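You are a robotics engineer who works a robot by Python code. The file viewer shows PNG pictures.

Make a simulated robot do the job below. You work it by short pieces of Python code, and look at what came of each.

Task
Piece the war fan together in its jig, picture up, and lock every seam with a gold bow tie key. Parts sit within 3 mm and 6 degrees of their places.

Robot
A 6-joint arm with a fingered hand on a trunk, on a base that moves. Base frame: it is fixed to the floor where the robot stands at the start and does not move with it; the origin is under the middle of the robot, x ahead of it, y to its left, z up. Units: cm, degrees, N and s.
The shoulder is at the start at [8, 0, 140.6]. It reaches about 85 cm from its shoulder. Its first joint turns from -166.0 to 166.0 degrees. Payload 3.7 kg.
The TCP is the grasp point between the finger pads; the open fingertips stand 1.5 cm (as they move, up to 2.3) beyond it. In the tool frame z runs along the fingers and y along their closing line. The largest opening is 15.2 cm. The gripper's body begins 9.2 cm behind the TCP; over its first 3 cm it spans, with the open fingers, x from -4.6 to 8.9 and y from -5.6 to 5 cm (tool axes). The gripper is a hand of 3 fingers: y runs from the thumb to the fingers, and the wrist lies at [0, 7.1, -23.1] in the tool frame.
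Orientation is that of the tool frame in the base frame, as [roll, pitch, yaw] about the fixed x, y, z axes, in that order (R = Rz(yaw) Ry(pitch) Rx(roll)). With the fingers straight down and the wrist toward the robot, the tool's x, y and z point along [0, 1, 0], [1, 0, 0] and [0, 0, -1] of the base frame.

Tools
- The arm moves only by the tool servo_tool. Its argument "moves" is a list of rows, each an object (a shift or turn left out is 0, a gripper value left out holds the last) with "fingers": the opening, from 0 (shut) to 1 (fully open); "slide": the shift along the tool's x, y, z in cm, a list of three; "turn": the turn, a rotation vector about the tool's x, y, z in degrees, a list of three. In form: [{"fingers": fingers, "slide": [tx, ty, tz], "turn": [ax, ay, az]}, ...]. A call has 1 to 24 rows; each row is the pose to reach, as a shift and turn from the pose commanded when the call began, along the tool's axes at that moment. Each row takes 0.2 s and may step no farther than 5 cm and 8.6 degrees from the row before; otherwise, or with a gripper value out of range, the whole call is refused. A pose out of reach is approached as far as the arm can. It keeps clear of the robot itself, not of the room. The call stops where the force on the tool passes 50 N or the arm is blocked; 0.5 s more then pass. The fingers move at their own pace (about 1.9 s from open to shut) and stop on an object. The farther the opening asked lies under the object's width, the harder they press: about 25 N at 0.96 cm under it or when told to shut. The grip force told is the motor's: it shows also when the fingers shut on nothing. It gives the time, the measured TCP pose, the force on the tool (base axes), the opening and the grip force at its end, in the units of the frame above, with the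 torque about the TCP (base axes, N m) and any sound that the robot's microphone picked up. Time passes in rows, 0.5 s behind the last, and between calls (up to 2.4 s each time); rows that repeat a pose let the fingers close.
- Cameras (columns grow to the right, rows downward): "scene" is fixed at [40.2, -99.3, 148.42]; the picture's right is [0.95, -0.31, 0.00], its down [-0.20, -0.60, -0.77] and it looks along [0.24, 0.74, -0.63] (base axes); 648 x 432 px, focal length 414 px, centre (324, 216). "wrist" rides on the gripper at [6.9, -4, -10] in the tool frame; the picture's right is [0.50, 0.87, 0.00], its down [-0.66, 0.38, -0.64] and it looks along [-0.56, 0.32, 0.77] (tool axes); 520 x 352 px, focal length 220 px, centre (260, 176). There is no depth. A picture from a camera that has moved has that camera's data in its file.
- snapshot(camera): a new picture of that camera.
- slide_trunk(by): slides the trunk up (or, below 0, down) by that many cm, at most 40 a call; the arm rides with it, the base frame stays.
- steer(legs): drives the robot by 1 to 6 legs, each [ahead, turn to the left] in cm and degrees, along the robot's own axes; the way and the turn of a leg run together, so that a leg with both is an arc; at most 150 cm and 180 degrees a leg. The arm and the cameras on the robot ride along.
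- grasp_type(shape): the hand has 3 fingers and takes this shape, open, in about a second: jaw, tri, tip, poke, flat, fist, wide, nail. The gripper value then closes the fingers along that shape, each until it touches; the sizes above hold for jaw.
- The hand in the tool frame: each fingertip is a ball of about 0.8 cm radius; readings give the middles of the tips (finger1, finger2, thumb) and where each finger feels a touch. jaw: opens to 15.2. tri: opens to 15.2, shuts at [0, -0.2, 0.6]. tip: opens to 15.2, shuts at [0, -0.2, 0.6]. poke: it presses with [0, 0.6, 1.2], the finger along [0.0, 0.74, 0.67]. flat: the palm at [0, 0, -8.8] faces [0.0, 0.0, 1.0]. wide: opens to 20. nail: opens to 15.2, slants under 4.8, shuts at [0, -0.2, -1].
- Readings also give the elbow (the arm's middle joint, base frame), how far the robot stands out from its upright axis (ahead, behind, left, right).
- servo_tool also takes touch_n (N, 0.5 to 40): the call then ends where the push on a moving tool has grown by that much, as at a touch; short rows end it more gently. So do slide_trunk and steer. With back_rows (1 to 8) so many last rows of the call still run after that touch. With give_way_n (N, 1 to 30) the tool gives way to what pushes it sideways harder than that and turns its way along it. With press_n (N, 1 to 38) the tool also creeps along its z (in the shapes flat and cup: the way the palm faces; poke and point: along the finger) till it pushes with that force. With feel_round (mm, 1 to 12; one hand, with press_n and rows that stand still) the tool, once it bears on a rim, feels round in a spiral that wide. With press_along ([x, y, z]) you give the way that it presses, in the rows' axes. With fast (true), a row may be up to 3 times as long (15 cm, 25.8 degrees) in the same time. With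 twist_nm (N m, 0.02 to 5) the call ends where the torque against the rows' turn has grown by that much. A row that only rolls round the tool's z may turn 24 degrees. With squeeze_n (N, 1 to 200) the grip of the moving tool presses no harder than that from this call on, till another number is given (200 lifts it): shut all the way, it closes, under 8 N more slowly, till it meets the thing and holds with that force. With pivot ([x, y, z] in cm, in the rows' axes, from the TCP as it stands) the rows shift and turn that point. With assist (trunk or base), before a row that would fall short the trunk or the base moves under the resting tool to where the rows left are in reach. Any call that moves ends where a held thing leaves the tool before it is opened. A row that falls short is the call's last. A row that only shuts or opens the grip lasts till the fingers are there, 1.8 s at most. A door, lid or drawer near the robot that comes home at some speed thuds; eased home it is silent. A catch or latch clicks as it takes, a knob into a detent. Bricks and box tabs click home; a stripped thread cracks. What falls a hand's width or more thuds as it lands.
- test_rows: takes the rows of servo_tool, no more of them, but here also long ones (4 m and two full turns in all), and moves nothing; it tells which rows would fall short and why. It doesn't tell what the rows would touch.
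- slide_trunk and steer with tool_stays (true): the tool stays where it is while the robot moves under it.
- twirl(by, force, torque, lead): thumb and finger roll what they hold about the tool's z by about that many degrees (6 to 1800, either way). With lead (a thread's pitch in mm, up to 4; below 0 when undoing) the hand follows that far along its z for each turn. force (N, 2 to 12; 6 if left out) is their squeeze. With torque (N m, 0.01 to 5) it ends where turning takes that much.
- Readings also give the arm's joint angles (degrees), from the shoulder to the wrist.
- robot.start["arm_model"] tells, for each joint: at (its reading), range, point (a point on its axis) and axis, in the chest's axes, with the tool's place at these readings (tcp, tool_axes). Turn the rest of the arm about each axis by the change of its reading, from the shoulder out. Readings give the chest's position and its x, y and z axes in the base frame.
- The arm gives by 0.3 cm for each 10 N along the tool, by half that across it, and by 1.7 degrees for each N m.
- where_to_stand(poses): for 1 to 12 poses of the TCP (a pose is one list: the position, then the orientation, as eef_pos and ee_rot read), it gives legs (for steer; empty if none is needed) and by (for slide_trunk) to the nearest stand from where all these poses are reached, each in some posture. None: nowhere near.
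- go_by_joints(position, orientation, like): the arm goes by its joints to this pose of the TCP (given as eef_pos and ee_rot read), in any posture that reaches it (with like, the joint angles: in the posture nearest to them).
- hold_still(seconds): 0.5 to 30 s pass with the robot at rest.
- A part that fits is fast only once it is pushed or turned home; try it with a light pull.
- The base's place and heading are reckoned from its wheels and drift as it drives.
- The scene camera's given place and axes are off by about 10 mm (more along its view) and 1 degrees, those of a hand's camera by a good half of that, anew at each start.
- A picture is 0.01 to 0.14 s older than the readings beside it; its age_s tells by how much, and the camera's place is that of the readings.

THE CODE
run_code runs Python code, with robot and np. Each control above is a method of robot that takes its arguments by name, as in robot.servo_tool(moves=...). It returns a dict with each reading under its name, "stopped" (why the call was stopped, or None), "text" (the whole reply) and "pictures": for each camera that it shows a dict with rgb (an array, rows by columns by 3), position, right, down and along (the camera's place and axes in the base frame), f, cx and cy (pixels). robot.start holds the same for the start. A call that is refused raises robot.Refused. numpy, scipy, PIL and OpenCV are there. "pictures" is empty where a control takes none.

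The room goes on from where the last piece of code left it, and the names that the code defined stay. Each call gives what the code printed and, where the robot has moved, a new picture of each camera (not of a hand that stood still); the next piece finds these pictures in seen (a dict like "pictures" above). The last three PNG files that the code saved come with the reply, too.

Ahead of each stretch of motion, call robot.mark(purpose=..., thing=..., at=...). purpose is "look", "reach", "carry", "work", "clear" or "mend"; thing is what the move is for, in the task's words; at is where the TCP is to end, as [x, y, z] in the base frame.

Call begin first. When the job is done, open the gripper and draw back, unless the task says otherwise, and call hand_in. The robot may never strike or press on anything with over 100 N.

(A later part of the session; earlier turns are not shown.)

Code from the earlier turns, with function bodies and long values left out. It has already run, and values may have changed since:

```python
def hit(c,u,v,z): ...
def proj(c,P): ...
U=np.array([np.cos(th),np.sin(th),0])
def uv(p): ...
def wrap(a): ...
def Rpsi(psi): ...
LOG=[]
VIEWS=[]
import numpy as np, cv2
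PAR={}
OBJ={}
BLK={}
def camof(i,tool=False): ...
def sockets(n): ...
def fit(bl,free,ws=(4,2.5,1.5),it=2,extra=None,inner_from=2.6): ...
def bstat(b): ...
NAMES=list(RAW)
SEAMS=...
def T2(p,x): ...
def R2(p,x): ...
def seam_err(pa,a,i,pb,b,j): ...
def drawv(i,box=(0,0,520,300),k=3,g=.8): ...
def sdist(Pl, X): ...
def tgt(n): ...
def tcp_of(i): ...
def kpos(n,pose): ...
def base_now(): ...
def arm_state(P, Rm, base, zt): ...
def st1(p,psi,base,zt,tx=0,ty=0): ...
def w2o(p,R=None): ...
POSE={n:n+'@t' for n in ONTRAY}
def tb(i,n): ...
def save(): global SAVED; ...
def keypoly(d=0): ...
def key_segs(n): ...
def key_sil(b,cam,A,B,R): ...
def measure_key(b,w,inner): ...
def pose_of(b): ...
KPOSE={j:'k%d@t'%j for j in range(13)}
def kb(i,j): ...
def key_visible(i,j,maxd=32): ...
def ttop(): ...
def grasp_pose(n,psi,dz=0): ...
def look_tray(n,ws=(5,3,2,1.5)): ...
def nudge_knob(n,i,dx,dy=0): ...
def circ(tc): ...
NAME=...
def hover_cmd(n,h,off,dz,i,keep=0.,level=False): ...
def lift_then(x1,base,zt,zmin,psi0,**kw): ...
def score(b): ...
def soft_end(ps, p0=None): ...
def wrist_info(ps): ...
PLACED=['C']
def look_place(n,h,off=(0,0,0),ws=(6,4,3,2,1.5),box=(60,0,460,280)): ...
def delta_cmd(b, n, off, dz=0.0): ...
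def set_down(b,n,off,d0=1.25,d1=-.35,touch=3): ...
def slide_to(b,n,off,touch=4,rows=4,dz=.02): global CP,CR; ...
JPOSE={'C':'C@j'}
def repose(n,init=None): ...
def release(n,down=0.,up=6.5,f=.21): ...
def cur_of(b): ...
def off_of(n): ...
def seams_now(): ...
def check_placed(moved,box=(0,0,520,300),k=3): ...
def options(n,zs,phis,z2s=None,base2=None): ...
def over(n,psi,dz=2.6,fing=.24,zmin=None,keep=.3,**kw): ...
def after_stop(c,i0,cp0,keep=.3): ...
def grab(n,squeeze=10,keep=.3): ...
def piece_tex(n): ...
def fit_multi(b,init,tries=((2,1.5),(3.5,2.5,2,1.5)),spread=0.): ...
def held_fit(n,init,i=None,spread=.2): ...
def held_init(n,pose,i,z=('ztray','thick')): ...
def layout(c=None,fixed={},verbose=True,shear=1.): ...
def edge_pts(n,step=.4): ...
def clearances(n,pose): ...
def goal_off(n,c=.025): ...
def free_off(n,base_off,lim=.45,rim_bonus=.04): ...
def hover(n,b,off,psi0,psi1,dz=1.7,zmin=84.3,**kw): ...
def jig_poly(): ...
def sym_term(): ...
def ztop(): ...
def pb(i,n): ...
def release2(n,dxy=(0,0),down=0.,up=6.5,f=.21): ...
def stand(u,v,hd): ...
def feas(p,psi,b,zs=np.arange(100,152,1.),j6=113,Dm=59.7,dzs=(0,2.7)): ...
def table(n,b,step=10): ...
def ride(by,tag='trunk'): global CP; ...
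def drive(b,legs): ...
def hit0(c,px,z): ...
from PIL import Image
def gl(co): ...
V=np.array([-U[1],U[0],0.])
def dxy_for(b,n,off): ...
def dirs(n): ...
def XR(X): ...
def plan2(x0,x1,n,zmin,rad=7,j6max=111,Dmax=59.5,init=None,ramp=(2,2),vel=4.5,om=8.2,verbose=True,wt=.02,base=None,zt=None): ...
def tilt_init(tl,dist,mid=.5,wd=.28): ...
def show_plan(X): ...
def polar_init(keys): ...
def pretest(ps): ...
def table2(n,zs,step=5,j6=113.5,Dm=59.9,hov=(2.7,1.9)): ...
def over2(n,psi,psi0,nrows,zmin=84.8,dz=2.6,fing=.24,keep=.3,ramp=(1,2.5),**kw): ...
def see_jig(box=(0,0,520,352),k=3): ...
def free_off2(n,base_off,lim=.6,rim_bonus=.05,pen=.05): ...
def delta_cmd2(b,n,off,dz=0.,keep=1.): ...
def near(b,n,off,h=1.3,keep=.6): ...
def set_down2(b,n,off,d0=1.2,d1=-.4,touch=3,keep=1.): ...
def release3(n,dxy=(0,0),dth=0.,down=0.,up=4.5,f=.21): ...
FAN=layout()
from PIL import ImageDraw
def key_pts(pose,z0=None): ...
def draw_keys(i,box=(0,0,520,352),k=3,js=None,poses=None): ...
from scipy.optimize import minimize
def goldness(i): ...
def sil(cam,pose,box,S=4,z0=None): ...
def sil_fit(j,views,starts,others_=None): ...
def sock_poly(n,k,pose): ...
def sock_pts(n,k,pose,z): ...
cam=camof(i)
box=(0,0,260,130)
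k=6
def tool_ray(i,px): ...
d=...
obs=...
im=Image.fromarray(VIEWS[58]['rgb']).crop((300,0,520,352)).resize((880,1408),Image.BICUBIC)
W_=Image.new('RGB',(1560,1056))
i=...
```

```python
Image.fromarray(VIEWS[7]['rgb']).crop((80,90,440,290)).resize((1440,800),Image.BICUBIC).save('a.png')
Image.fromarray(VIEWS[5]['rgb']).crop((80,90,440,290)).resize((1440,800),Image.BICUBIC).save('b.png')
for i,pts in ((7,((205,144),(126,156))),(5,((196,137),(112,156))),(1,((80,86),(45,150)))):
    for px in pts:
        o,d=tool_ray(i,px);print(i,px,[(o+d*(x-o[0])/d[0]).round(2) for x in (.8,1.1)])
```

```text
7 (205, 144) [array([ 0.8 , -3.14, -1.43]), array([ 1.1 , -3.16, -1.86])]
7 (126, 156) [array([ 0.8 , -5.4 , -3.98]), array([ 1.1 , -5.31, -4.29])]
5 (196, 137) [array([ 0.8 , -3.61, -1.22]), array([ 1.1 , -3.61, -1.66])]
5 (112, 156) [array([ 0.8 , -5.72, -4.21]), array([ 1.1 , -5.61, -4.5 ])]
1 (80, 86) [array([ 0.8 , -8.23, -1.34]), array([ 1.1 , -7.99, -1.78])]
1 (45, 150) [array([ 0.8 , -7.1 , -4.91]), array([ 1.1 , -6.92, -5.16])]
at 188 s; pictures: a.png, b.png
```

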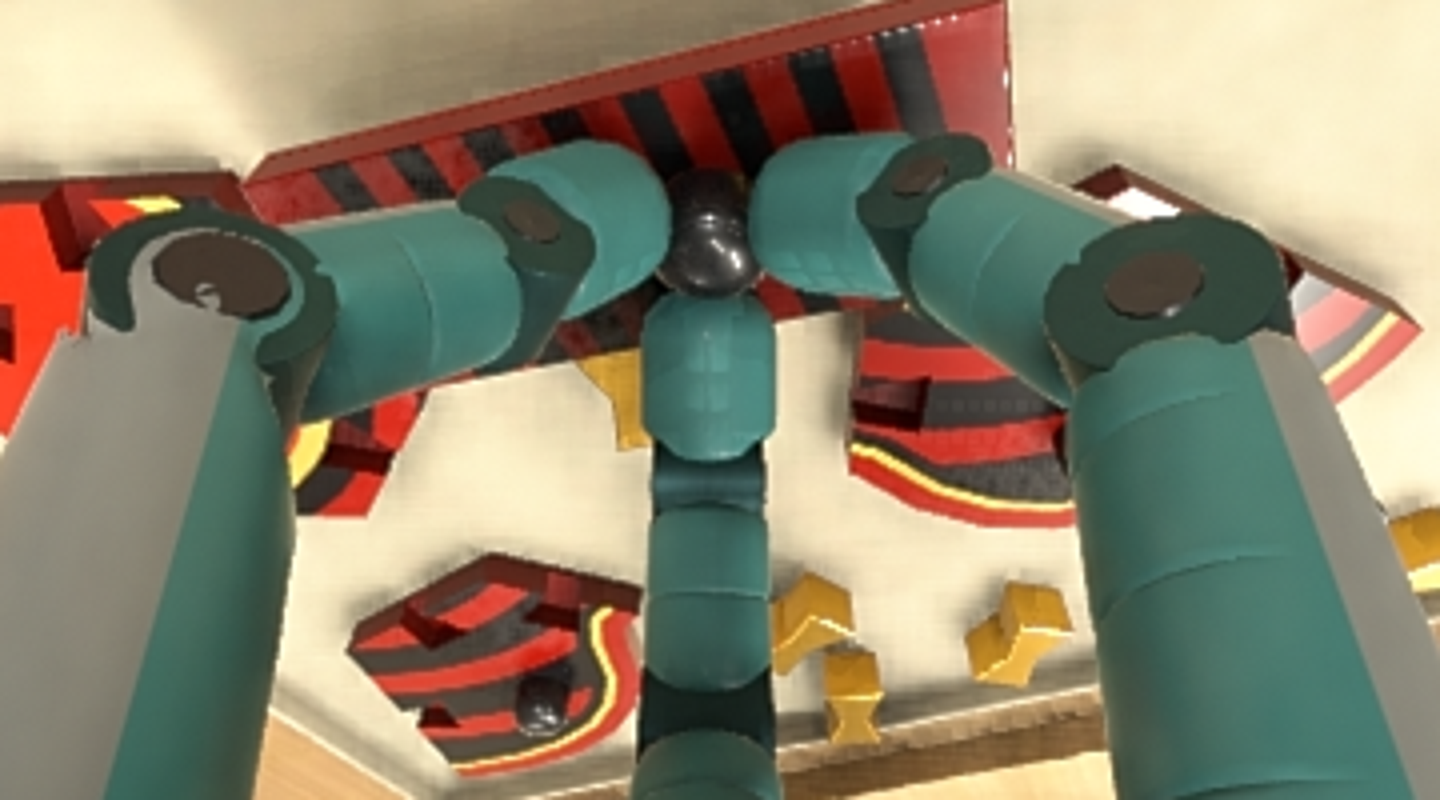

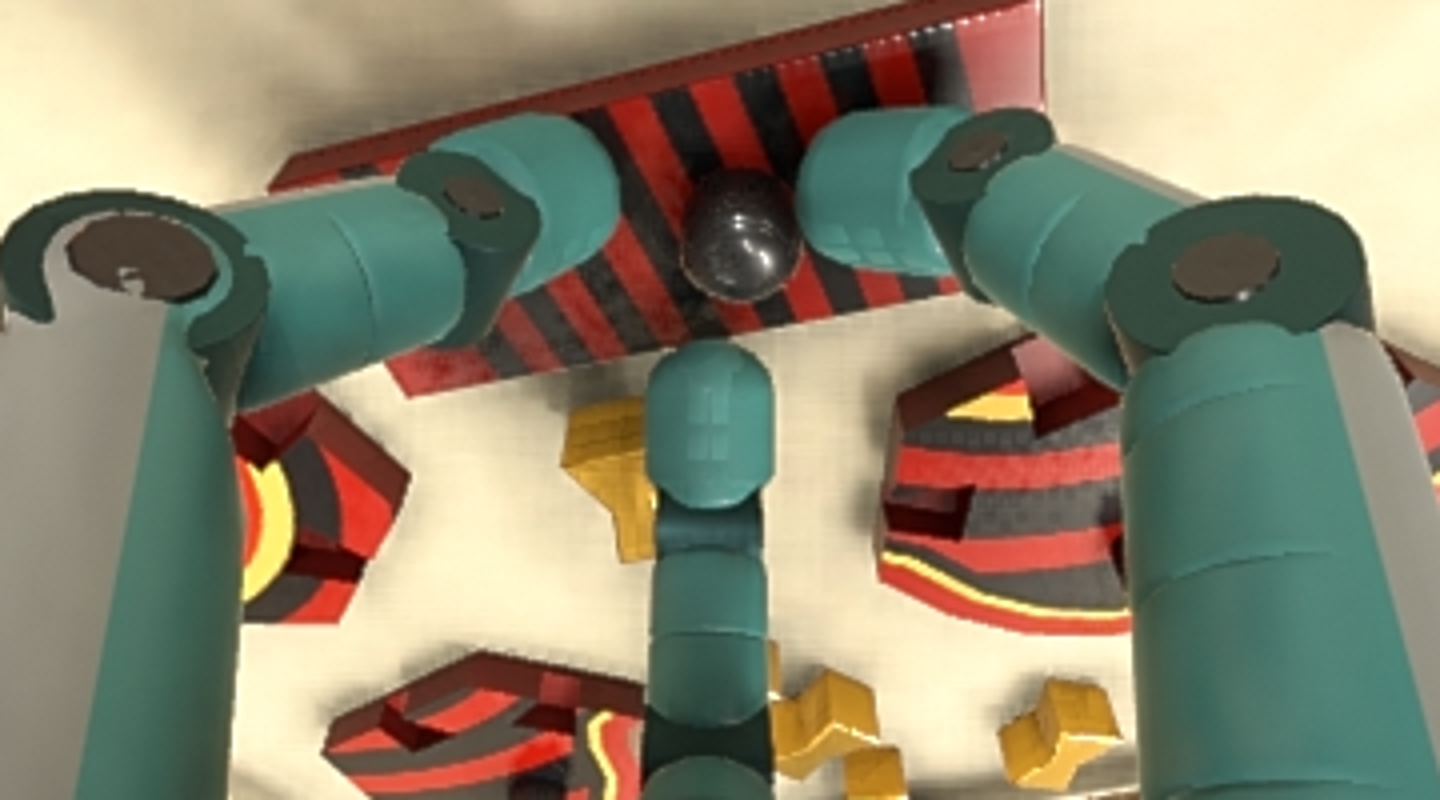

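```python
KC=.9;KH=1.2;SD=.78
def seam_pose(s):
    a,i_,b,j_=SEAMS[s];pa=PAR[JPOSE[a]] if a in PLACED else tgt(a);pb_=PAR[JPOSE[b]] if b in PLACED else tgt(b)
    c1,t1,n1=sockets(a)[i_];c2,t2,n2=sockets(b)[j_];m1=T2(pa,c1+n1*.8);m2=T2(pb_,c2+n2*.8);nn=R2(pa,n1)-R2(pb_,n2);a0=np.degrees(np.arctan2(nn[1],nn[0]));a1=np.degrees(np.arctan2(*(m1-m2)[::-1]))
    return np.r_[(m1+m2)/2,a0+.7*wrap(a1-a0)]
SN=[s[0]+s[2] for s in SEAMS]
def finger_spheres(c,a,zb,R):
    # chuck centre c, end finger along a, ball centre height zb
    o=[];hr=R+1.55-.44*(R-1.6)
    for d in (0,120,240):
        e=np.array([np.cos(np.radians(a+d)),np.sin(np.radians(a+d))])
        for t in np.linspace(0,1,6): o.append(np.r_[c+e*(R+(hr-R)*t),zb+2*t,.8+.15*t])
        for t in (.3,.6): o.append(np.r_[c+e*(hr+2.2*t),zb+2+2.6*t,1.])
    return np.array(o)
def d_prism(Sx,pose,ztp):
    h=-sdist(T2(pose[:3],keypoly()),Sx[:,:2]);v=Sx[:,2]-ztp
    return (np.where((h>0)&(v>0),np.hypot(h,v),np.maximum(h,v))-Sx[:,3]).min()
def d_knob(Sx,c,z0): return (np.hypot(np.linalg.norm(Sx[:,:2]-c,axis=1),np.maximum(Sx[:,2]-z0-.72,0))-.87-Sx[:,3]).min()
def chuck(pose,e): a=pose[2]+180*e;return pose[:2]+KC*np.array([np.cos(np.radians(a)),np.sin(np.radians(a))]),a
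print(sdist(keypoly(),np.array([[0,0.],[0,2]])))
def clear_pick(j,e,R=1.9):
    c_,a=chuck(PAR[KPOSE[j]],e);z0=PAR['ztray'][0];Sx=finger_spheres(c_,a,z0+KH,R)
    o={k:d_prism(Sx,PAR[KPOSE[k]],z0+1.57) for k in KPOSE if k!=j}
    u_,v_=Sx[:,:2]@U[:2],Sx[:,:2]@V[:2];dz=np.maximum(Sx[:,2]-79.55,0)
    o['wall']=min((np.hypot(np.maximum(np.abs(v_-20.85)-.25,0),dz)-Sx[:,3]).min(),(np.hypot(np.maximum(np.abs(u_-WALLU)-.25,0),dz)-Sx[:,3]).min())
    return o
def clear_place(s,e,R=1.85):
    c_,a=chuck(seam_pose(s),e);Sx=finger_spheres(c_,a,ztop()+.8,R)
    o={SN[k]:d_prism(Sx,seam_pose(k),ztop()+.8) for k in range(13) if k!=s}
    for n in NAMES: o[n]=d_knob(Sx,kpos(n,JPOSE[n]) if n in PLACED else kpos(n,tgt(n)),ztop())
    return o
for z in (79.3,79.55): print([uv(hit(camof(i),x,y,z))[:2] for i,x,y in ((72,160+60/6,180+445/6),(72,160+480/6,180+718/6),(69,120+80/6,220+310/6),(69,120+640/6,220+715/6),(38,800/6,130+545/6),(38,50/6,130+487/6))])
WALLU=56.9
for j in KPOSE: print(j,[(e,round(wrap(PAR[KPOSE[j]][2]+22.5+180*e)),{k:round(float(v),2) for k,v in clear_pick(j,e).items() if v<.5}) for e in (0,1)])
for s in range(13): print(SN[s],uv(np.r_[seam_pose(s)[:2],0])[:2],[(e,round(wrap(seam_pose(s)[2]+22.5+180*e)),{k:round(float(v),2) for k,v in clear_place(s,e).items() if v<.5}) for e in (0,1)])
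```

```text
[ 0.43203857 -1.50927477]
[array([56.3, 20. ]), array([56.1,  1.7]), array([56.2, 18.6]), array([ 56.7, -12.6]), array([ 55.9, -19.4]), array([55.9, -8.3])]
[array([56.7, 20.3]), array([56.5,  2.3]), array([56.6, 19.1]), array([ 57.1, -11.6]), array([ 56.3, -19.5]), array([56.3, -8.7])]
0 [(0, 0, {1: -0.1}), (1, 180, {1: -0.18, 'wall': -0.58})]
1 [(0, -7, {0: 0.06, 'wall': 0.46}), (1, 173, {0: -0.03, 'wall': -0.08})]
2 [(0, -78, {}), (1, 102, {3: -0.73})]
3 [(0, 0, {2: -0.59}), (1, 180, {2: -0.68, 'wall': -0.49})]
4 [(0, 0, {}), (1, 180, {'wall': -0.54})]
5 [(0, 0, {6: 0.06, 'wall': 0.49}), (1, -180, {'wall': -0.48})]
6 [(0, -3, {7: -0.08, 8: -0.47}), (1, 177, {5: -0.01, 7: -0.25})]
7 [(0, -7, {6: -0.2, 'wall': -0.6}), (1, 173, {6: -0.1, 'wall': -0.6})]
8 [(0, 50, {'wall': 0.4}), (1, -130, {6: 0.49})]
9 [(0, 72, {'wall': -0.35}), (1, -108, {'wall': 0.3})]
10 [(0, 29, {11: 0.28}), (1, -151, {})]
11 [(0, 92, {10: 0.2}), (1, -88, {})]
12 [(0, 82, {}), (1, -98, {})]
HC [66.6 41.6] [(0, 2, {'H': 0.29}), (1, -178, {})]
HE [73.5 47.2] [(0, -129, {}), (1, 51, {})]
EG [83.  50.6] [(0, 180, {'E': 0.32}), (1, 0, {})]
GF [90.8 46. ] [(0, 116, {}), (1, -64, {'F': 0.21})]
FA [90.5 36.5] [(0, 60, {'F': 0.27}), (1, -120, {})]
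AB [81.7 33.2] [(0, -5, {}), (1, 175, {})]
BH [72.8 37.3] [(0, -61, {}), (1, 119, {})]
HD [76.9 41.9] [(0, 175, {'H': 0.37}), (1, -5, {'D': 0.36})]
BD [79.3 37.6] [(0, -125, {'B': 0.49}), (1, 55, {'D': -0.01})]
AD [84.5 37.1] [(0, -60, {}), (1, 120, {'D': 0.01})]
FD [87.1 41.4] [(0, 1, {'F': 0.47}), (1, -179, {'D': 0.03})]
GD [85.  45.7] [(0, 55, {}), (1, -125, {'D': 0.24})]
ED [80.1 45.7] [(0, 114, {'E': 0.17}), (1, -66, {'D': -0.0})]
at 188 s; pictures: none, as the robot has not moved
```

```python
WALLU=56.5;DEL={'f2':120,'th':0,'f1':-120};ZS=np.arange(104,150,1.);base,zt=base_now();S_=T2(base,[8,0])
def zrange(c_,psi,z0,z1,j6=112.5,Dm=59.8):
    p=w2o([*c_,0])[:2];psi=psi-PAR['base2'][2];ok=np.ones(len(ZS),bool)
    for z in (z0,z1):
        P_=np.c_[np.tile(p,(len(ZS),1)),z-ZS+120];D,a6,a7,el=arm_state(P_,np.repeat(Rpsi(psi)[None],len(ZS),0),base,120);el=el+ZS-120
        ok&=(D<=Dm)&(np.abs(a6)<=j6)&(np.abs(a7)<=169.5)&(el>88.5)&(D>24)
    az=np.degrees(np.arctan2(*(p-S_)[::-1]));return round(wrap(psi-az)),ok
def fmt(ok): return '%d-%d'%(ZS[ok][0],ZS[ok][-1]) if ok.any() else None
PK={};PS={}
for j in KPOSE:
    o=[]
    for e in (0,1):
        for fn,dl_ in DEL.items():
            c_,a=chuck(PAR[KPOSE[j]],e);ph,ok=zrange(c_,a-dl_,80.3,83.3);PK[j,e,fn]=(ph,ok)
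            if ok.any(): o.append('e%d %s %d:%s'%(e,fn,ph,fmt(ok)))
    print(j,' | '.join(o))
for s in range(13):
    o=[]
    for e in (0,1):
        for fn,dl_ in DEL.items():
            c_,a=chuck(seam_pose(s),e);ph,ok=zrange(c_,a-dl_,82.2,83.6);PS[s,e,fn]=(ph,ok)
            if ok.any(): o.append('e%d %s %d:%s'%(e,fn,ph,fmt(ok)))
    print(SN[s],' | '.join(o))
print([ (r_['range']) for r_ in robot.start['arm_model']['joints']] if isinstance(robot.start['arm_model'],dict) and 'joints' in robot.start['arm_model'] else robot.start['arm_model'])
```

```text
0 e0 f2 -62:113-139 | e0 th 58:112-140
1 e0 f2 -70:119-142 | e0 th 50:116-145 | e1 f2 112:134-138 | e1 f1 -8:136-149
2 e0 th -26:120-149 | e0 f1 94:131-143 | e1 f2 33:120-149 | e1 f1 -87:129-145
3 e0 f2 -72:125-149 | e0 th 48:120-149 | e1 f2 110:138-146 | e1 th -130:142-143 | e1 f1 -10:129-149
4 e0 f2 -77:128-149 | e0 th 43:122-149 | e1 f2 105:139-149 | e1 th -135:145-147 | e1 f1 -15:123-149
5 e0 f2 -113:144-149 | e0 th 7:139-149 | e0 f1 127:147-149 | e1 f2 67:129-149 | e1 f1 -53:125-149
6 e0 f2 -115:143-149 | e0 f1 125:145-149 | e1 f2 65:127-149 | e1 th -175:149-149 | e1 f1 -55:124-149
7 e0 f2 -125:145-149 | e0 f1 115:143-149 | e1 f2 55:124-149 | e1 f1 -65:127-149
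8 e0 f2 -66:124-149 | e0 th 54:121-149 | e1 f2 117:142-148 | e1 th -123:143-147
9 e0 f2 -47:119-149 | e0 th 73:124-146 | e1 th -105:135-143 | e1 f1 15:121-149
10 e0 f2 -83:126-144 | e0 th 37:119-149 | e1 f2 99:133-143 | e1 f1 -21:120-149
11 e0 f2 -14:119-149 | e0 th 106:134-140 | e1 th -72:122-144 | e1 f1 48:118-147
12 e0 f2 -16:119-148 | e0 th 104:132-139 | e1 th -74:121-143 | e1 f1 46:117-146
HC e0 th -31:121-149 | e0 f1 89:132-149 | e1 f2 28:121-149 | e1 th 148:145-145 | e1 f1 -92:134-149
HE e0 f2 77:122-144 | e0 f1 -43:116-148 | e1 f2 -103:130-137 | e1 th 17:116-148
EG e0 f2 28:106-137 | e0 f1 -92:114-122 | e1 th -31:104-134 | e1 f1 89:108-119
GF e0 f2 -29:104-126 | e1 f1 32:104-125
FA e0 f2 -77:104-120 | e0 th 43:104-130 | e1 f1 -16:104-136
AB e0 th -19:115-146 | e0 f1 101:127-135 | e1 f2 40:115-146 | e1 f1 -80:122-141
BH e0 th -83:128-148 | e0 f1 37:119-149 | e1 f2 -26:120-149 | e1 th 94:132-146
HD e0 f2 28:117-148 | e0 f1 -92:127-141 | e1 th -30:115-147 | e1 f1 90:125-139
BD e0 f2 95:128-140 | e0 f1 -25:116-148 | e1 f2 -86:123-139 | e1 th 34:115-146
AD e0 th -77:115-134 | e0 f1 43:109-140 | e1 f2 -19:112-143 | e1 th 101:124-130
FD e0 th -20:105-136 | e0 f1 100:113-113 | e1 f2 39:105-137 | e1 f1 -81:111-128
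GD e0 f2 -92:111-119 | e0 th 28:104-136 | e1 f2 89:114-125 | e1 f1 -31:107-138
ED e0 f2 -35:111-142 | e0 th 85:119-134 | e1 th -93:122-132 | e1 f1 27:112-143
{'at': [49.76, 44.4, 0.0, 45.91, -32.72, -114.78, -57.23], 'range': [[-164.0, 164.0], [-66.0, 124.0], [0.0, 0.0], [2.0, 147.0], [-164.0, 164.0], [-115.0, 55.0], [-172.0, 172.0]], 'point': [[8.0, 0.02, 9.83], [8.0, 0.02, 0.01], [12.63, -5.45, -7.31], [25.04, -20.12, -21.93], [30.46, -26.53, -25.39], [41.96, -40.11, -25.29], [37.46, -40.12, -30.65]], 'axis': [[0.0, -0.0001, -1.0], [-0.7634, -0.646, 0.0001], [0.0, 0.0, 0.0], [-0.7634, -0.646, 0.0001], [0.646, -0.7634, 0.0054], [-0.6441, -0.5412, 0.5406], [-0.6428, -0.0002, -0.7661]], 'slides': [False, False, False, False, False, False, False], 'tcp': [34.89, -40.12, -48.35], 'tool_axes': [[0.0, 1.0, -0.0003], [1.0, 0.0, 0.0], [0.0, -0.0003, -1.0]]}
at 188 s; pictures: none, as the robot has not moved
```

```python
import itertools,random
K7=PAR[KPOSE[7]].copy();K7[:2]-=1.4*V[:2]
CPk={(j,e):clear_pick(j,e,1.78) for j in KPOSE for e in (0,1)};CPl={(s,e):clear_place(s,e,1.8) for s in range(13) for e in (0,1)}
for e in (0,1): CPk[7,e]={5:.5,6:-1,8:.5}
def pen(c_): return 0 if c_>.3 else (.3-c_)*8+(50 if c_<.02 else 0)
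def seq_cost(ko,so,zs,show=False):
    st={(43,):(0,[])};left=set(KPOSE);done=set()
    best={43:(0,[])}
    for j,s,z in zip(ko,so,zs):
        left.discard(j);zi=int(z-104);nb={}
        for e in (0,1):
            c1=pen(min(v for k,v in CPk[j,e].items() if k=='wall' or k in left) if any(k=='wall' or k in left for k in CPk[j,e]) else 1)
            for fn in DEL:
                ph,ok=PK[j,e,fn]
                if not ok[max(zi-1,0):zi+1].all(): continue
                for e2 in (0,1):
                    p2,ok2=PS[s,e2,fn]
                    if not ok2[zi]: continue
                    c2=pen(min(v for k,v in CPl[s,e2].items() if len(k)==1 or k in done))
                    dd=lambda a,b:abs(a-b)/60 if a*b>0 else (360-abs(a)-abs(b))/60+1
                    c3=c1+c2+(fn!='f2')*.5+dd(ph,p2)+(3 if ph*p2<0 else 0)
                    for pp,(c0,h) in best.items():
                        t=c0+c3+dd(pp,ph)
                        if p2 not in nb or t<nb[p2][0]: nb[p2]=(t,h+[(j,e,fn,ph,SN[s],e2,p2,int(z),round(c1,1),round(c2,1))])
        if not nb: nb={pp:(c0+60,h+[(j,None,None,None,SN[s],None,None,int(z))]) for pp,(c0,h) in best.items()}
        best=nb;done.add(SN[s])
    t,h=min(best.values(),key=lambda x:x[0]);return t+2.5*(len(set(zs))-1),h
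def anneal(seed,it=7000):
    rnd=random.Random(seed);ko=list(range(13));so=list(range(13));rnd.shuffle(ko);rnd.shuffle(so);z=[130,125,7];mk=lambda z:[z[0]]*z[2]+[z[1]]*(13-z[2])
    c0,h=seq_cost(ko,so,mk(z));bst=(c0,h)
    for t in range(it):
        T_=4*(1-t/it)**2+.03;k2,s2,z2=ko[:],so[:],z[:];m=rnd.random();a,b=rnd.sample(range(13),2)
        if m<.25: k2[a],k2[b]=k2[b],k2[a]
        elif m<.55: s2[a],s2[b]=s2[b],s2[a]
        elif m<.85: k2.insert(b,k2.pop(a));s2.insert(b,s2.pop(a))
        elif m<.93: z2[rnd.randrange(2)]=rnd.randint(120,134)
        else: z2[2]=rnd.randint(0,13)
        c1,h1=seq_cost(k2,s2,mk(z2))
        if c1<c0 or rnd.random()<np.exp((c0-c1)/T_):
            ko,so,z,c0=k2,s2,z2,c1
            if c1<bst[0]: bst=(c1,h1)
    return bst
import time;t0=time.time();RES=[]
while time.time()-t0<45: RES.append(anneal(len(RES),12000))
RES.sort(key=lambda x:x[0]);print([round(r_[0],1) for r_ in RES])
for r_ in RES[:3]:
    print(round(r_[0],1))
    for x in r_[1]: print('  ',tuple(float(v) if isinstance(v,np.floating) else v for v in x))
```

```text
[np.float64(125.9), np.float64(126.3), np.float64(130.8), np.float64(131.1), np.float64(131.3)]
125.9
   (1, 0, 'th', 50, 'HE', 1, 17, 125, 1.6, 0)
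   (9, 1, 'f1', 15, 'GF', 1, 32, 125, 0, 0.5)
   (12, 1, 'f1', 46, 'AD', 0, 43, 125, 0, 0)
   (4, 0, 'th', 43, 'FA', 0, 43, 125, 0, 0)
   (11, 1, 'f1', 48, 'HC', 0, 89, 134, 0, 0)
   (10, 1, 'f2', 99, 'BD', 0, 95, 134, 0, 0)
   (5, 1, 'f2', 67, 'FD', 1, 39, 134, 52.9, 2.0)
   (8, 0, 'th', 54, 'ED', 0, 85, 134, 0, 0.8)
   (0, 0, 'th', 58, 'BH', 1, 94, 134, 0, 0)
   (2, 0, 'f1', 94, 'HD', 1, 90, 134, 0, 0)
   (6, 1, 'f2', 65, 'AB', 1, 40, 134, 53.9, 0)
   (7, 1, 'f2', 55, 'EG', 0, 28, 134, 0, 0)
   (3, 0, 'th', 48, 'GD', 0, 28, 134, 0, 0)
126.3
   (1, 0, 'th', 50, 'FA', 0, 43, 122, 1.6, 0)
   (12, 1, 'f1', 46, 'GF', 1, 32, 122, 0, 0.5)
   (11, 1, 'f1', 48, 'AD', 0, 43, 122, 0, 0)
   (4, 0, 'th', 43, 'GD', 0, 28, 134, 0, 0)
   (8, 0, 'th', 54, 'ED', 0, 85, 134, 0, 0.8)
   (5, 1, 'f2', 67, 'FD', 1, 39, 134, 52.9, 2.0)
   (0, 0, 'th', 58, 'BH', 1, 94, 134, 0, 0)
   (10, 1, 'f2', 99, 'BD', 0, 95, 134, 0, 0)
   (2, 0, 'f1', 94, 'HD', 1, 90, 134, 0, 0)
   (6, 1, 'f2', 65, 'EG', 0, 28, 134, 53.9, 0)
   (7, 1, 'f2', 55, 'AB', 1, 40, 134, 0, 0)
   (3, 0, 'th', 48, 'HE', 1, 17, 134, 0, 0)
   (9, 1, 'f1', 15, 'HC', 0, 89, 134, 0, 0)
130.8
   (11, 1, 'f1', 48, 'AD', 0, 43, 134, 0, 0)
   (6, 1, 'f2', 65, 'BD', 0, 95, 134, 53.9, 0)
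   (4, 0, 'th', 43, 'GD', 0, 28, 134, 0, 0)
   (9, 1, 'f1', 15, 'HC', 0, 89, 134, 0, 0)
   (5, 1, 'f2', 67, 'EG', 0, 28, 134, 52.9, 0)
   (10, 0, 'th', 37, 'FA', 0, 43, 126, 0, 0)
   (1, 0, 'th', 50, 'HE', 1, 17, 126, 1.6, 0)
   (7, 1, 'f2', 55, 'AB', 1, 40, 126, 0, 0)
   (8, 0, 'th', 54, 'ED', 0, 85, 126, 0, 0.8)
   (12, 1, 'th', -74, 'HD', 1, -30, 126, 0, 0)
   (0, 0, 'f2', -62, 'BH', 1, -26, 126, 0, 0)
   (2, 0, 'th', -26, 'FD', 0, -20, 126, 0, 0)
   (3, 0, 'f2', -72, 'GF', 0, -29, 126, 0, 0)
at 188 s; pictures: none, as the robot has not moved
```

```python
def env_clear(Sx,left):
    z0=PAR['ztray'][0];o={k:d_prism(Sx,PAR[KPOSE[k]],z0+1.57) for k in left}
    u_,v_=Sx[:,:2]@U[:2],Sx[:,:2]@V[:2];dz=np.maximum(Sx[:,2]-79.55,0)
    o['wall']=min((np.hypot(np.maximum(np.abs(v_-20.85)-.25,0),dz)-Sx[:,3]).min(),(np.hypot(np.maximum(np.abs(u_-WALLU)-.25,0),dz)-Sx[:,3]).min());return o
def approach(j,e,left,show=False):
    P_=PAR[KPOSE[j]];c0,a=chuck(P_,e);ea=np.array([np.cos(np.radians(a)),np.sin(np.radians(a))]);eb=np.array([-ea[1],ea[0]]);nb=[k for k in left if k!=j and np.linalg.norm(PAR[KPOSE[k]][:2]-P_[:2])<9]
    def cl(x): return env_clear(finger_spheres(c0+ea*x[0]+eb*x[1],a+x[2]*20,PAR['ztray'][0]+KH,x[3]),nb+[j])
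    def f(x): v=np.minimum(np.array(list(cl(x).values())),.45);return np.log(np.exp(-v*40).sum())/40+.35*np.linalg.norm(x[:3])+.02*x[3]
    x0=np.array([0,0,0,1.8]);s=minimize(f,x0,method='Nelder-Mead',options=dict(xatol=.01,fatol=.002,initial_simplex=x0+np.r_[[[0,0,0,0]],np.eye(4)*.1]))
    if show: print('key',j,'end',e,'shift',s.x[:2].round(2),'turn',round(s.x[2]*20,1),'R',round(s.x[3],2),{k:round(float(v),2) for k,v in cl(s.x).items() if v<.6})
    return s.x
for j,e,left in ((5,1,[6,7]),(5,0,[7]),(5,0,[6,7]),(6,1,[7]),(6,1,[5,7]),(6,0,[5,7]),(1,0,[0,2]),(0,0,[1]),(4,1,[]),(3,1,[]),(9,1,[10,8])): approach(j,e,left,True)
```

```text
key 5 end 1 shift [-0.01 -0.  ] turn 0.1 R 1.58 {5: 0.07, 'wall': 0.07}
key 5 end 0 shift [ 0. -0.] turn 0.0 R 2.01 {7: 0.57, 5: 0.42, 'wall': 0.42}
key 5 end 0 shift [-0.05  0.06] turn 1.5 R 1.78 {6: 0.23, 7: 0.51, 5: 0.24, 'wall': 0.54}
key 6 end 1 shift [0.06 0.08] turn -0.1 R 1.62 {7: 0.01, 6: 0.01}
key 6 end 1 shift [0.05 0.09] turn -0.1 R 1.62 {5: 0.16, 7: 0.01, 6: 0.01}
key 6 end 0 shift [-0.02 -0.04] turn 2.4 R 1.71 {7: 0.11, 6: 0.13}
key 1 end 0 shift [-0.18  0.11] turn -4.1 R 2.28 {0: 0.33, 1: 0.34, 'wall': 0.36}
key 0 end 0 shift [-0.04 -0.04] turn 1.4 R 1.65 {1: 0.09, 0: 0.1}
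key 4 end 1 shift [-0.01  0.  ] turn -0.0 R 1.55 {4: 0.04, 'wall': 0.03}
key 3 end 1 shift [-0.01 -0.  ] turn -0.0 R 1.58 {3: 0.07, 'wall': 0.06}
key 9 end 1 shift [0.16 0.02] turn 2.1 R 2.0 {10: 0.53, 9: 0.43, 'wall': 0.42}
at 188 s; pictures: none, as the robot has not moved
```

```python
for j,tn in ((5,2.),(6,3.5)):
    c_,a=chuck(PAR[KPOSE[j]],0);p=w2o([*c_,0])[:2];psi=a+tn-PAR['base2'][2]
    print(j,[st1([*p,z],psi,base,135.9) for z in (80.3,83.3)],round(psi-np.degrees(np.arctan2(*(p-S_)[::-1])),1))
    PK[j,0,'th']=(9,(ZS>=134)&(ZS<=137))
CPk[5,0]={6:.23,'wall':.5};CPk[6,0]={7:.12,8:-.4,'wall':1};CPk[1,0]={0:.33,'wall':.36};CPk[0,0]={1:.09,'wall':1}
def anneal(seed,it=7000):
    rnd=random.Random(seed);ko=list(range(13));so=list(range(13));rnd.shuffle(ko);rnd.shuffle(so);z=[136,124,7];mk=lambda z:[z[0]]*z[2]+[z[1]]*(13-z[2])
    c0,h=seq_cost(ko,so,mk(z));bst=(c0,h)
    for t in range(it):
        T_=3*(1-t/it)**2+.03;k2,s2,z2=ko[:],so[:],z[:];m=rnd.random();a,b=rnd.sample(range(13),2)
        if m<.25: k2[a],k2[b]=k2[b],k2[a]
        elif m<.55: s2[a],s2[b]=s2[b],s2[a]
        elif m<.88: k2.insert(b,k2.pop(a));s2.insert(b,s2.pop(a))
        elif m<.93: z2[1]=rnd.randint(120,125)
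        else: z2[2]=min(12,max(1,z2[2]+rnd.choice((-1,1))))
        c1,h1=seq_cost(k2,s2,mk(z2))
        if c1<c0 or rnd.random()<np.exp((c0-c1)/T_):
            ko,so,z,c0=k2,s2,z2,c1
            if c1<bst[0]: bst=(c1,h1)
    return bst
t0=time.time();RES=[]
while time.time()-t0<50: RES.append(anneal(len(RES),14000))
RES.sort(key=lambda x:x[0]);print([round(float(r_[0]),1) for r_ in RES])
for r_ in RES[:3]:
    print(round(r_[0],1))
    for x in r_[1]: print('  ',tuple(float(v) if isinstance(v,np.floating) else v for v in x))
k1,k2,d1,d2,dl=dirs('D')
for ph in (9,11,13,16,20): print(ph,st1([*k1,79.3],d1+ph,base,zt),st1([*k1,82.1],d1+ph,base,zt)[1:3],'|',round(wrap(d1+ph+dl-d2)),st1([*k2,80.5],d1+ph+dl,base,zt),st1([*k2,82.3],d1+ph+dl,base,zt)[1:3])
```

```text
5 [array([  38.3,   61.1, -166.4,  102.2]), array([  35.7,   67.7, -167.5,  102.1])] 9.0
6 [array([  41.6,   62.2, -168. ,  101.6]), array([  39.3,   68.7, -168.9,  101.6])] 8.5
[30.4, 30.4, 31.9, 34.3]
30.4
   (12, 1, 'f1', 46, 'HC', 0, 89, 136, 0, 0)
   (8, 0, 'th', 54, 'BH', 1, 94, 136, 0, 0)
   (10, 1, 'f2', 99, 'BD', 0, 95, 136, 0, 0)
   (2, 0, 'f1', 94, 'AD', 0, 43, 136, 0, 0)
   (6, 0, 'th', 9, 'HE', 1, 17, 136, 1.4, 0)
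   (5, 0, 'th', 9, 'GD', 0, 28, 136, 0, 0)
   (7, 1, 'f2', 55, 'EG', 0, 28, 136, 0, 0)
   (4, 0, 'th', 43, 'FA', 0, 43, 125, 0, 0)
   (9, 1, 'f1', 15, 'HD', 1, 90, 125, 0, 0)
   (1, 0, 'th', 50, 'ED', 0, 85, 125, 0, 0.8)
   (3, 0, 'th', 48, 'AB', 0, -19, 125, 0, 0)
   (0, 0, 'f2', -62, 'GF', 0, -29, 125, 0, 0)
   (11, 1, 'th', -72, 'FD', 0, -20, 125, 0, 0)
30.4
   (8, 0, 'th', 54, 'BH', 1, 94, 136, 0, 0)
   (12, 1, 'f1', 46, 'AD', 0, 43, 136, 0, 0)
   (6, 0, 'th', 9, 'HE', 1, 17, 136, 1.4, 0)
   (5, 0, 'th', 9, 'GD', 0, 28, 136, 0, 0)
   (11, 1, 'f1', 48, 'HC', 0, 89, 136, 0, 0)
   (10, 1, 'f2', 99, 'BD', 0, 95, 136, 0, 0)
   (9, 1, 'th', -105, 'HD', 1, -30, 136, 0, 0)
   (1, 0, 'f2', -70, 'GF', 0, -29, 125, 0, 0)
   (2, 0, 'th', -26, 'FD', 0, -20, 125, 0, 0)
   (0, 0, 'f2', -62, 'EG', 0, 28, 125, 0, 0)
   (4, 0, 'th', 43, 'FA', 0, 43, 125, 0, 0)
   (7, 1, 'f2', 55, 'AB', 1, 40, 125, 0, 0)
   (3, 0, 'th', 48, 'ED', 0, 85, 125, 0, 0.8)
31.9
   (11, 1, 'f1', 48, 'HD', 1, 90, 136, 0, 0)
   (10, 1, 'f2', 99, 'BD', 0, 95, 136, 0, 0)
   (12, 1, 'th', -74, 'HC', 0, -31, 136, 0, 0)
   (1, 0, 'f2', -70, 'BH', 1, -26, 136, 0, 0)
   (2, 0, 'th', -26, 'FD', 0, -20, 136, 0, 0)
   (0, 0, 'f2', -62, 'ED', 0, -35, 136, 0, 0.8)
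   (8, 0, 'f2', -66, 'EG', 0, 28, 136, 0, 0)
   (6, 0, 'th', 9, 'HE', 1, 17, 136, 1.4, 0)
   (5, 0, 'th', 9, 'GD', 0, 28, 136, 0, 0)
   (9, 1, 'f1', 15, 'GF', 1, 32, 125, 0, 0.5)
   (4, 0, 'th', 43, 'FA', 0, 43, 125, 0, 0)
   (7, 1, 'f2', 55, 'AB', 1, 40, 125, 0, 0)
   (3, 0, 'th', 48, 'AD', 1, 101, 125, 0, 2.1)
9 [  59.7   36.2 -163.   112.4] [  45.4 -165.6] | 13 [  55.7   50.6 -161.1  107.5] [  54.7 -162.2]
11 [  59.8   36.4 -159.3  112.5] [  45.7 -162.4] | 15 [  55.8   51.  -158.1  107.5] [  55.1 -159.4]
13 [  59.8   36.7 -155.6  112.6] [  46.  -159.3] | 17 [  55.8   51.4 -155.2  107.6] [  55.6 -156.6]
16 [  59.9   37.2 -150.1  112.9] [  46.6 -154.6] | 20 [  55.9   52.2 -151.   107.7] [  56.3 -152.6]
20 [  60.1   38.  -143.   113.2] [  47.5 -148.5] | 24 [  56.1   53.4 -145.4  107.9] [  57.5 -147.3]
at 188 s; pictures: none, as the robot has not moved
```

```python
KPLAN=RES[0][1];psD=d1+12.5
robot.mark(purpose='reach',thing=NAME['D'],at=list(w2o(grasp_pose('D',psD)[0])))
c=over2('D',psD,98,18,j6max=112.5,Dmax=59.6,keep=.2)
look_tray('D')
```

```text
plan2 n18 cost 10.3 step 2.1/7.6 Dmax 58.3 j6 111 j7 -160..-76 el 107 tilt 0 z 82.2-85.6
wrist farthest [ 80.8  24.2 108.6] tcp u max 86.1
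every row is in reach
t 192.7 pos [78.8, -34.61, 82.29] rot [-180.0, -0.2, -123.1] F [-0.8, -0.1, 0.2] T [-0.03, 0.0, -0.01] w 3.53 gf 0.0 stop None
  tips [[2.29, 1.25, -1.0], [-2.31, 1.29, -0.88], [0.11, -2.58, -0.93]] q [46.3, 38.2, 0.0, 46.8, 12.6, -46.5, 160.1] chest [31.46, 6.17, 135.9]
  view 73 camTCP [ 78.96 -34.47  82.26] [-180.     -0.01 -123.01] cmd [ 78.94 -34.43  82.2 ] [ 179.98   -0.02 -123.09]
view 73 [0. 0. 0. 0. 0. 0.] 
D moved by [0.09 0.19 3.62] 73/D:n111,0.59
CHECK
at 193 s; pictures: scene, wrist, a.png
```

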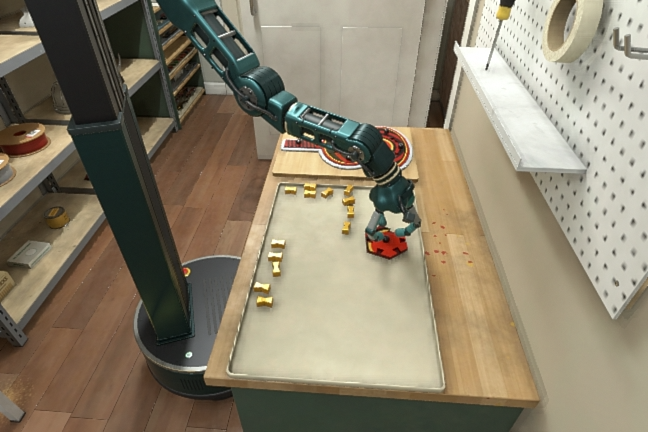

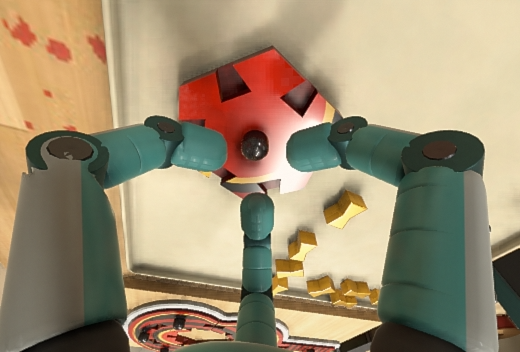

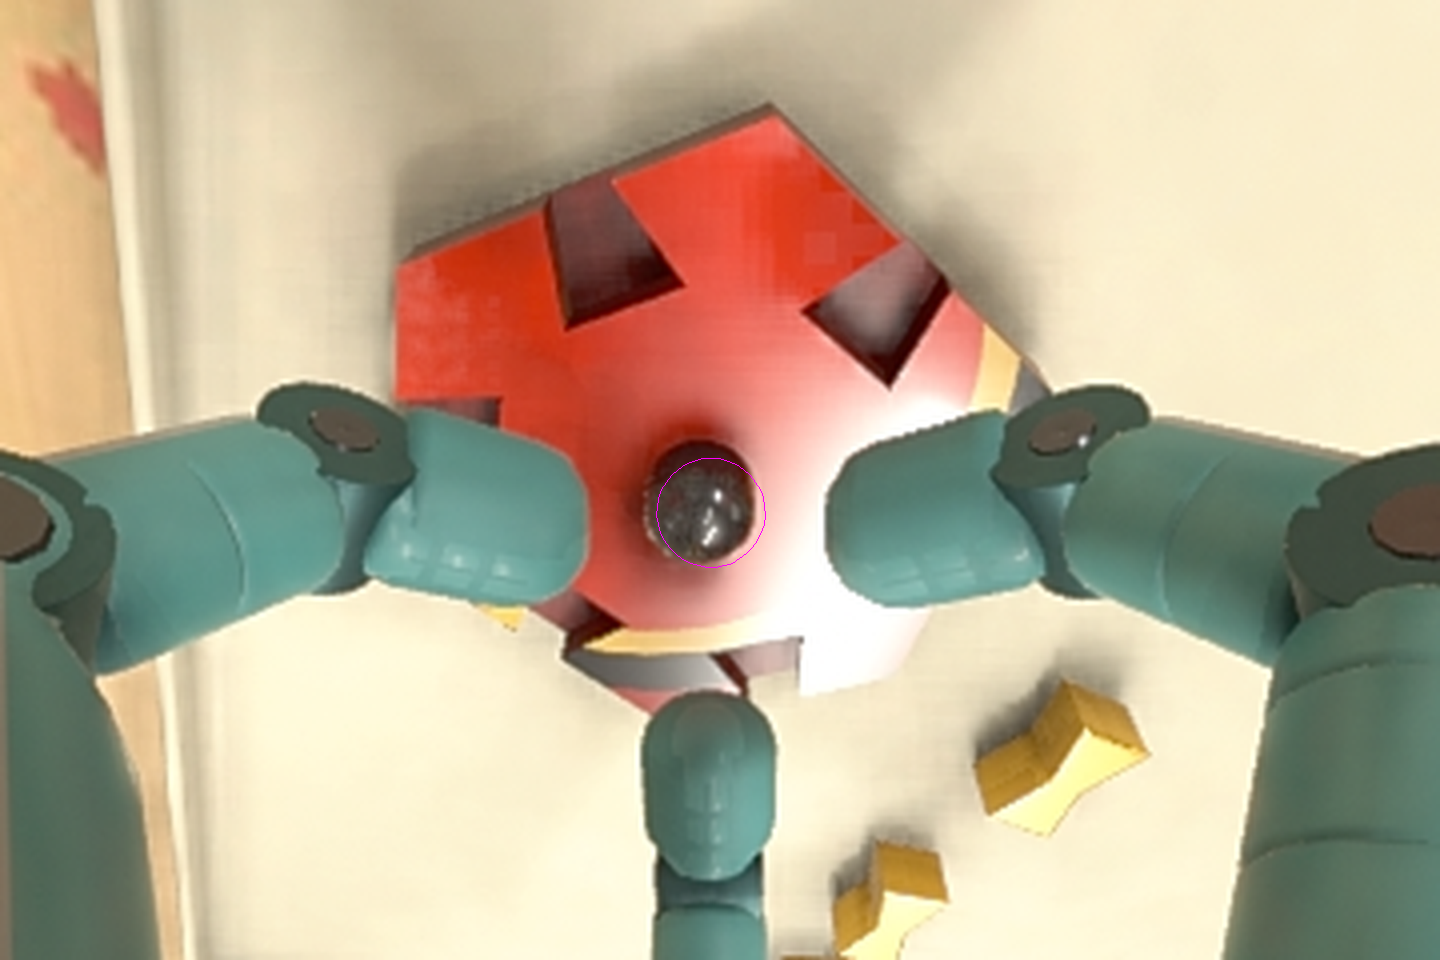

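```python
i=73;b=tb(i,'D');print(PAR['v73'])
sd=fit([b],['v73'],ws=(2,1.5));print(PAR['v73'].round(2),bstat(b))
drawv(i,(150,20,370,220),6).save('a.png')
print(PAR['V_D'].reshape(-1,2).round(2),OBJ['D'],[(k,bstat(x)) for k,x in BLK.items() if x['obj']=='D' and 'I' in x and len(x['I'])>100])
```

```text
[0. 0. 0. 0. 0. 0.]
[-0.08  0.05  0.   -0.02  0.06 -0.1 ] 73/D:n234,0.32
[[ 1.65  6.02]
 [-3.2   5.01]
 [-5.36 -0.93]
 [-1.2  -5.  ]
 [ 4.17 -3.53]
 [ 5.7   0.87]] {'se': [0, 1, 2, 3, 4, 5]} [((1, 'D@t'), '1/D:n249,0.20'), ((2, 'D@t'), '2/D:n190,0.21'), ((0, 'D@t'), '0/D:n197,0.15'), ((4, 'D@t'), '4/D:n125,0.14'), ((5, 'D@t'), '5/D:n212,0.17'), ((6, 'D@t'), '6/D:n211,0.15'), ((7, 'D@t'), '7/D:n175,0.17'), ((16, 'D@t'), '16/D:n357,0.19'), ((17, 'D@t'), '17/D:n218,0.16'), ((18, 'D@t'), '18/D:n232,0.16'), ((23, 'D@t'), '23/D:n163,0.23'), ((24, 'D@t'), '24/D:n163,0.22'), ((48, 'D@t'), '48/D:n247,0.21'), ((50, 'D@t'), '50/D:n241,0.22'), ((56, 'D@t'), '56/D:n224,0.21'), ((58, 'D@t'), '58/D:n163,0.27'), ((73, 'D@t'), '73/D:n234,0.32')]
at 193 s; pictures: a.png
```

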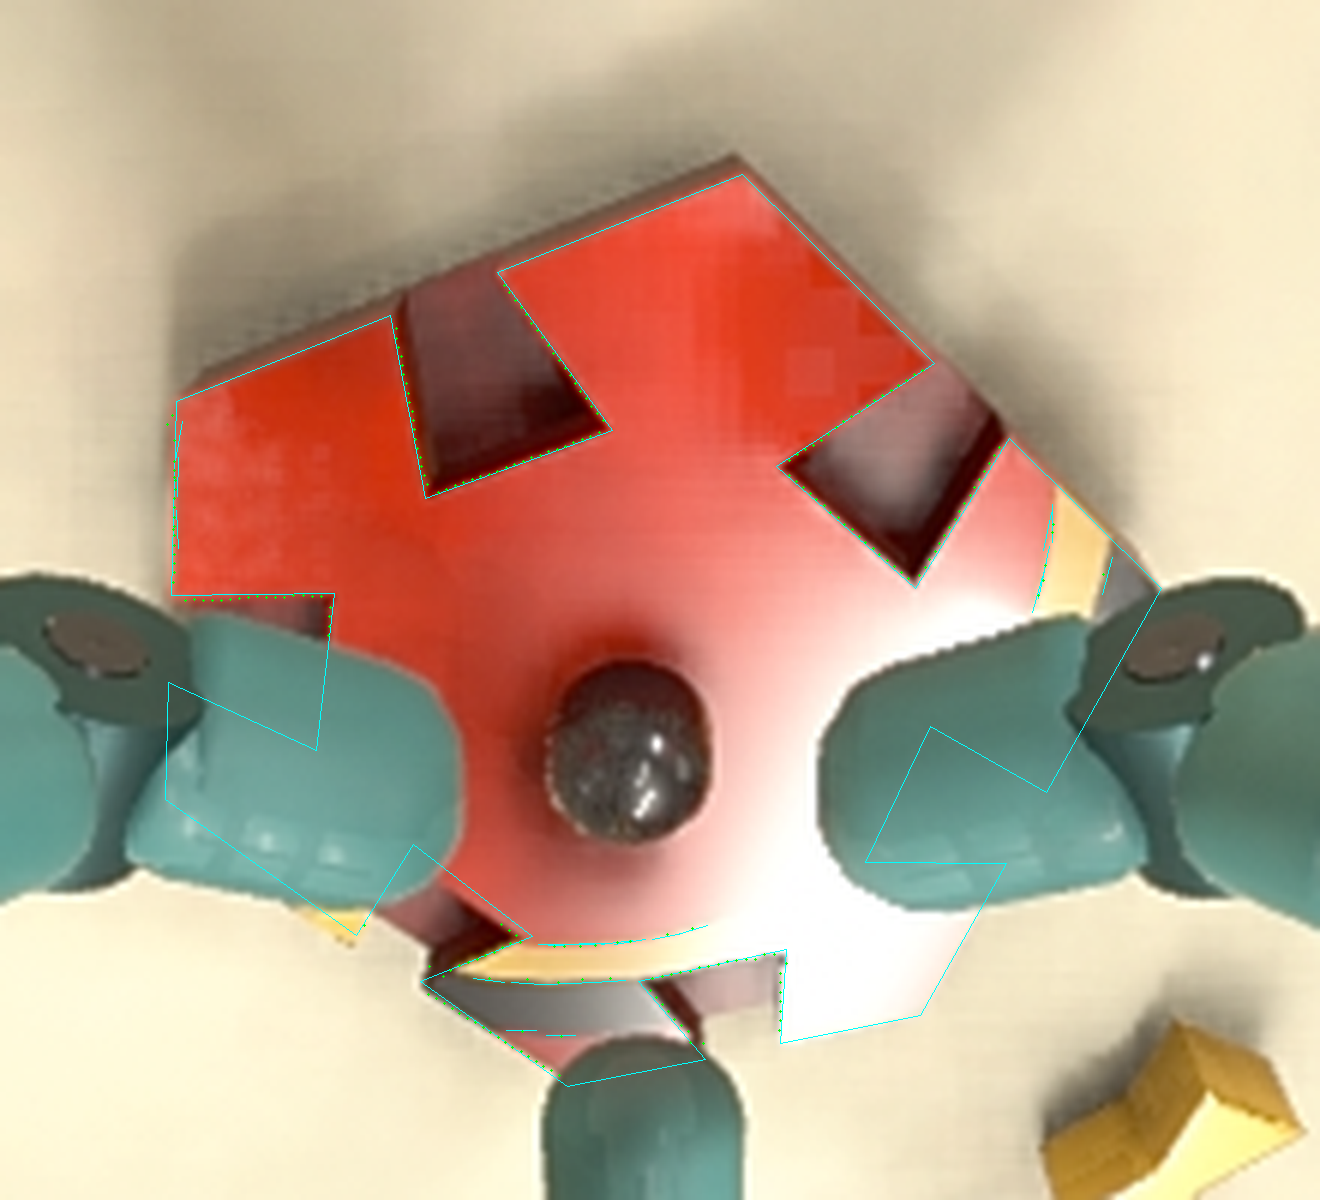

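```python
save();VD=PAR['V_D'].reshape(-1,2).copy();e_=(VD[5]-VD[4]);e_/=np.linalg.norm(e_);V0=VD.copy();print(PAR['S_D'] if 'S_D' in PAR else [k for k in PAR if k.endswith('_D')])
for t in (-.5,.3,.5,.6):
    VD=V0.copy();VD[5]+=e_*t;PAR['V_D']=VD.ravel();print(t,seam_err(FAN['E'],'E',0,FAN['D'],'D',5).round(2),seam_err(FAN['G'],'G',0,FAN['D'],'D',4).round(2))
PAR['V_D']=V0.ravel()
W_=Image.new('RGB',(1600,1400))
for a,i in enumerate((16,48,5,56)):
    cam=camof(i);q=proj(cam,np.r_[PAR[POSE['D']][:2],79.6]);r_=int(220*8/((np.r_[PAR[POSE['D']][:2],79.6]-cam['position'])@cam['along']));box=(int(max(q[0]-r_,0)),int(max(q[1]-r_*.8,0)),int(min(q[0]+r_,520)),int(min(q[1]+r_*.8,352)));k=800//(2*r_)
    W_.paste(drawv(i,box,k),(800*(a%2),700*(a//2)))
W_.save('a.png')
```

```text
[ 0.04245305  0.00389275 -0.00536654  0.00796681  0.22407418  0.06268745]
-0.5 [ 0.44 -0.14 -7.78] [ 0.09 -0.24  0.15]
0.3 [ 0.09  0.05 -1.99] [0.09 0.16 0.15]
0.5 [ 0.    0.09 -0.42] [0.09 0.26 0.15]
0.6 [-0.04  0.12  0.38] [0.09 0.31 0.15]
at 193 s; pictures: a.png
```

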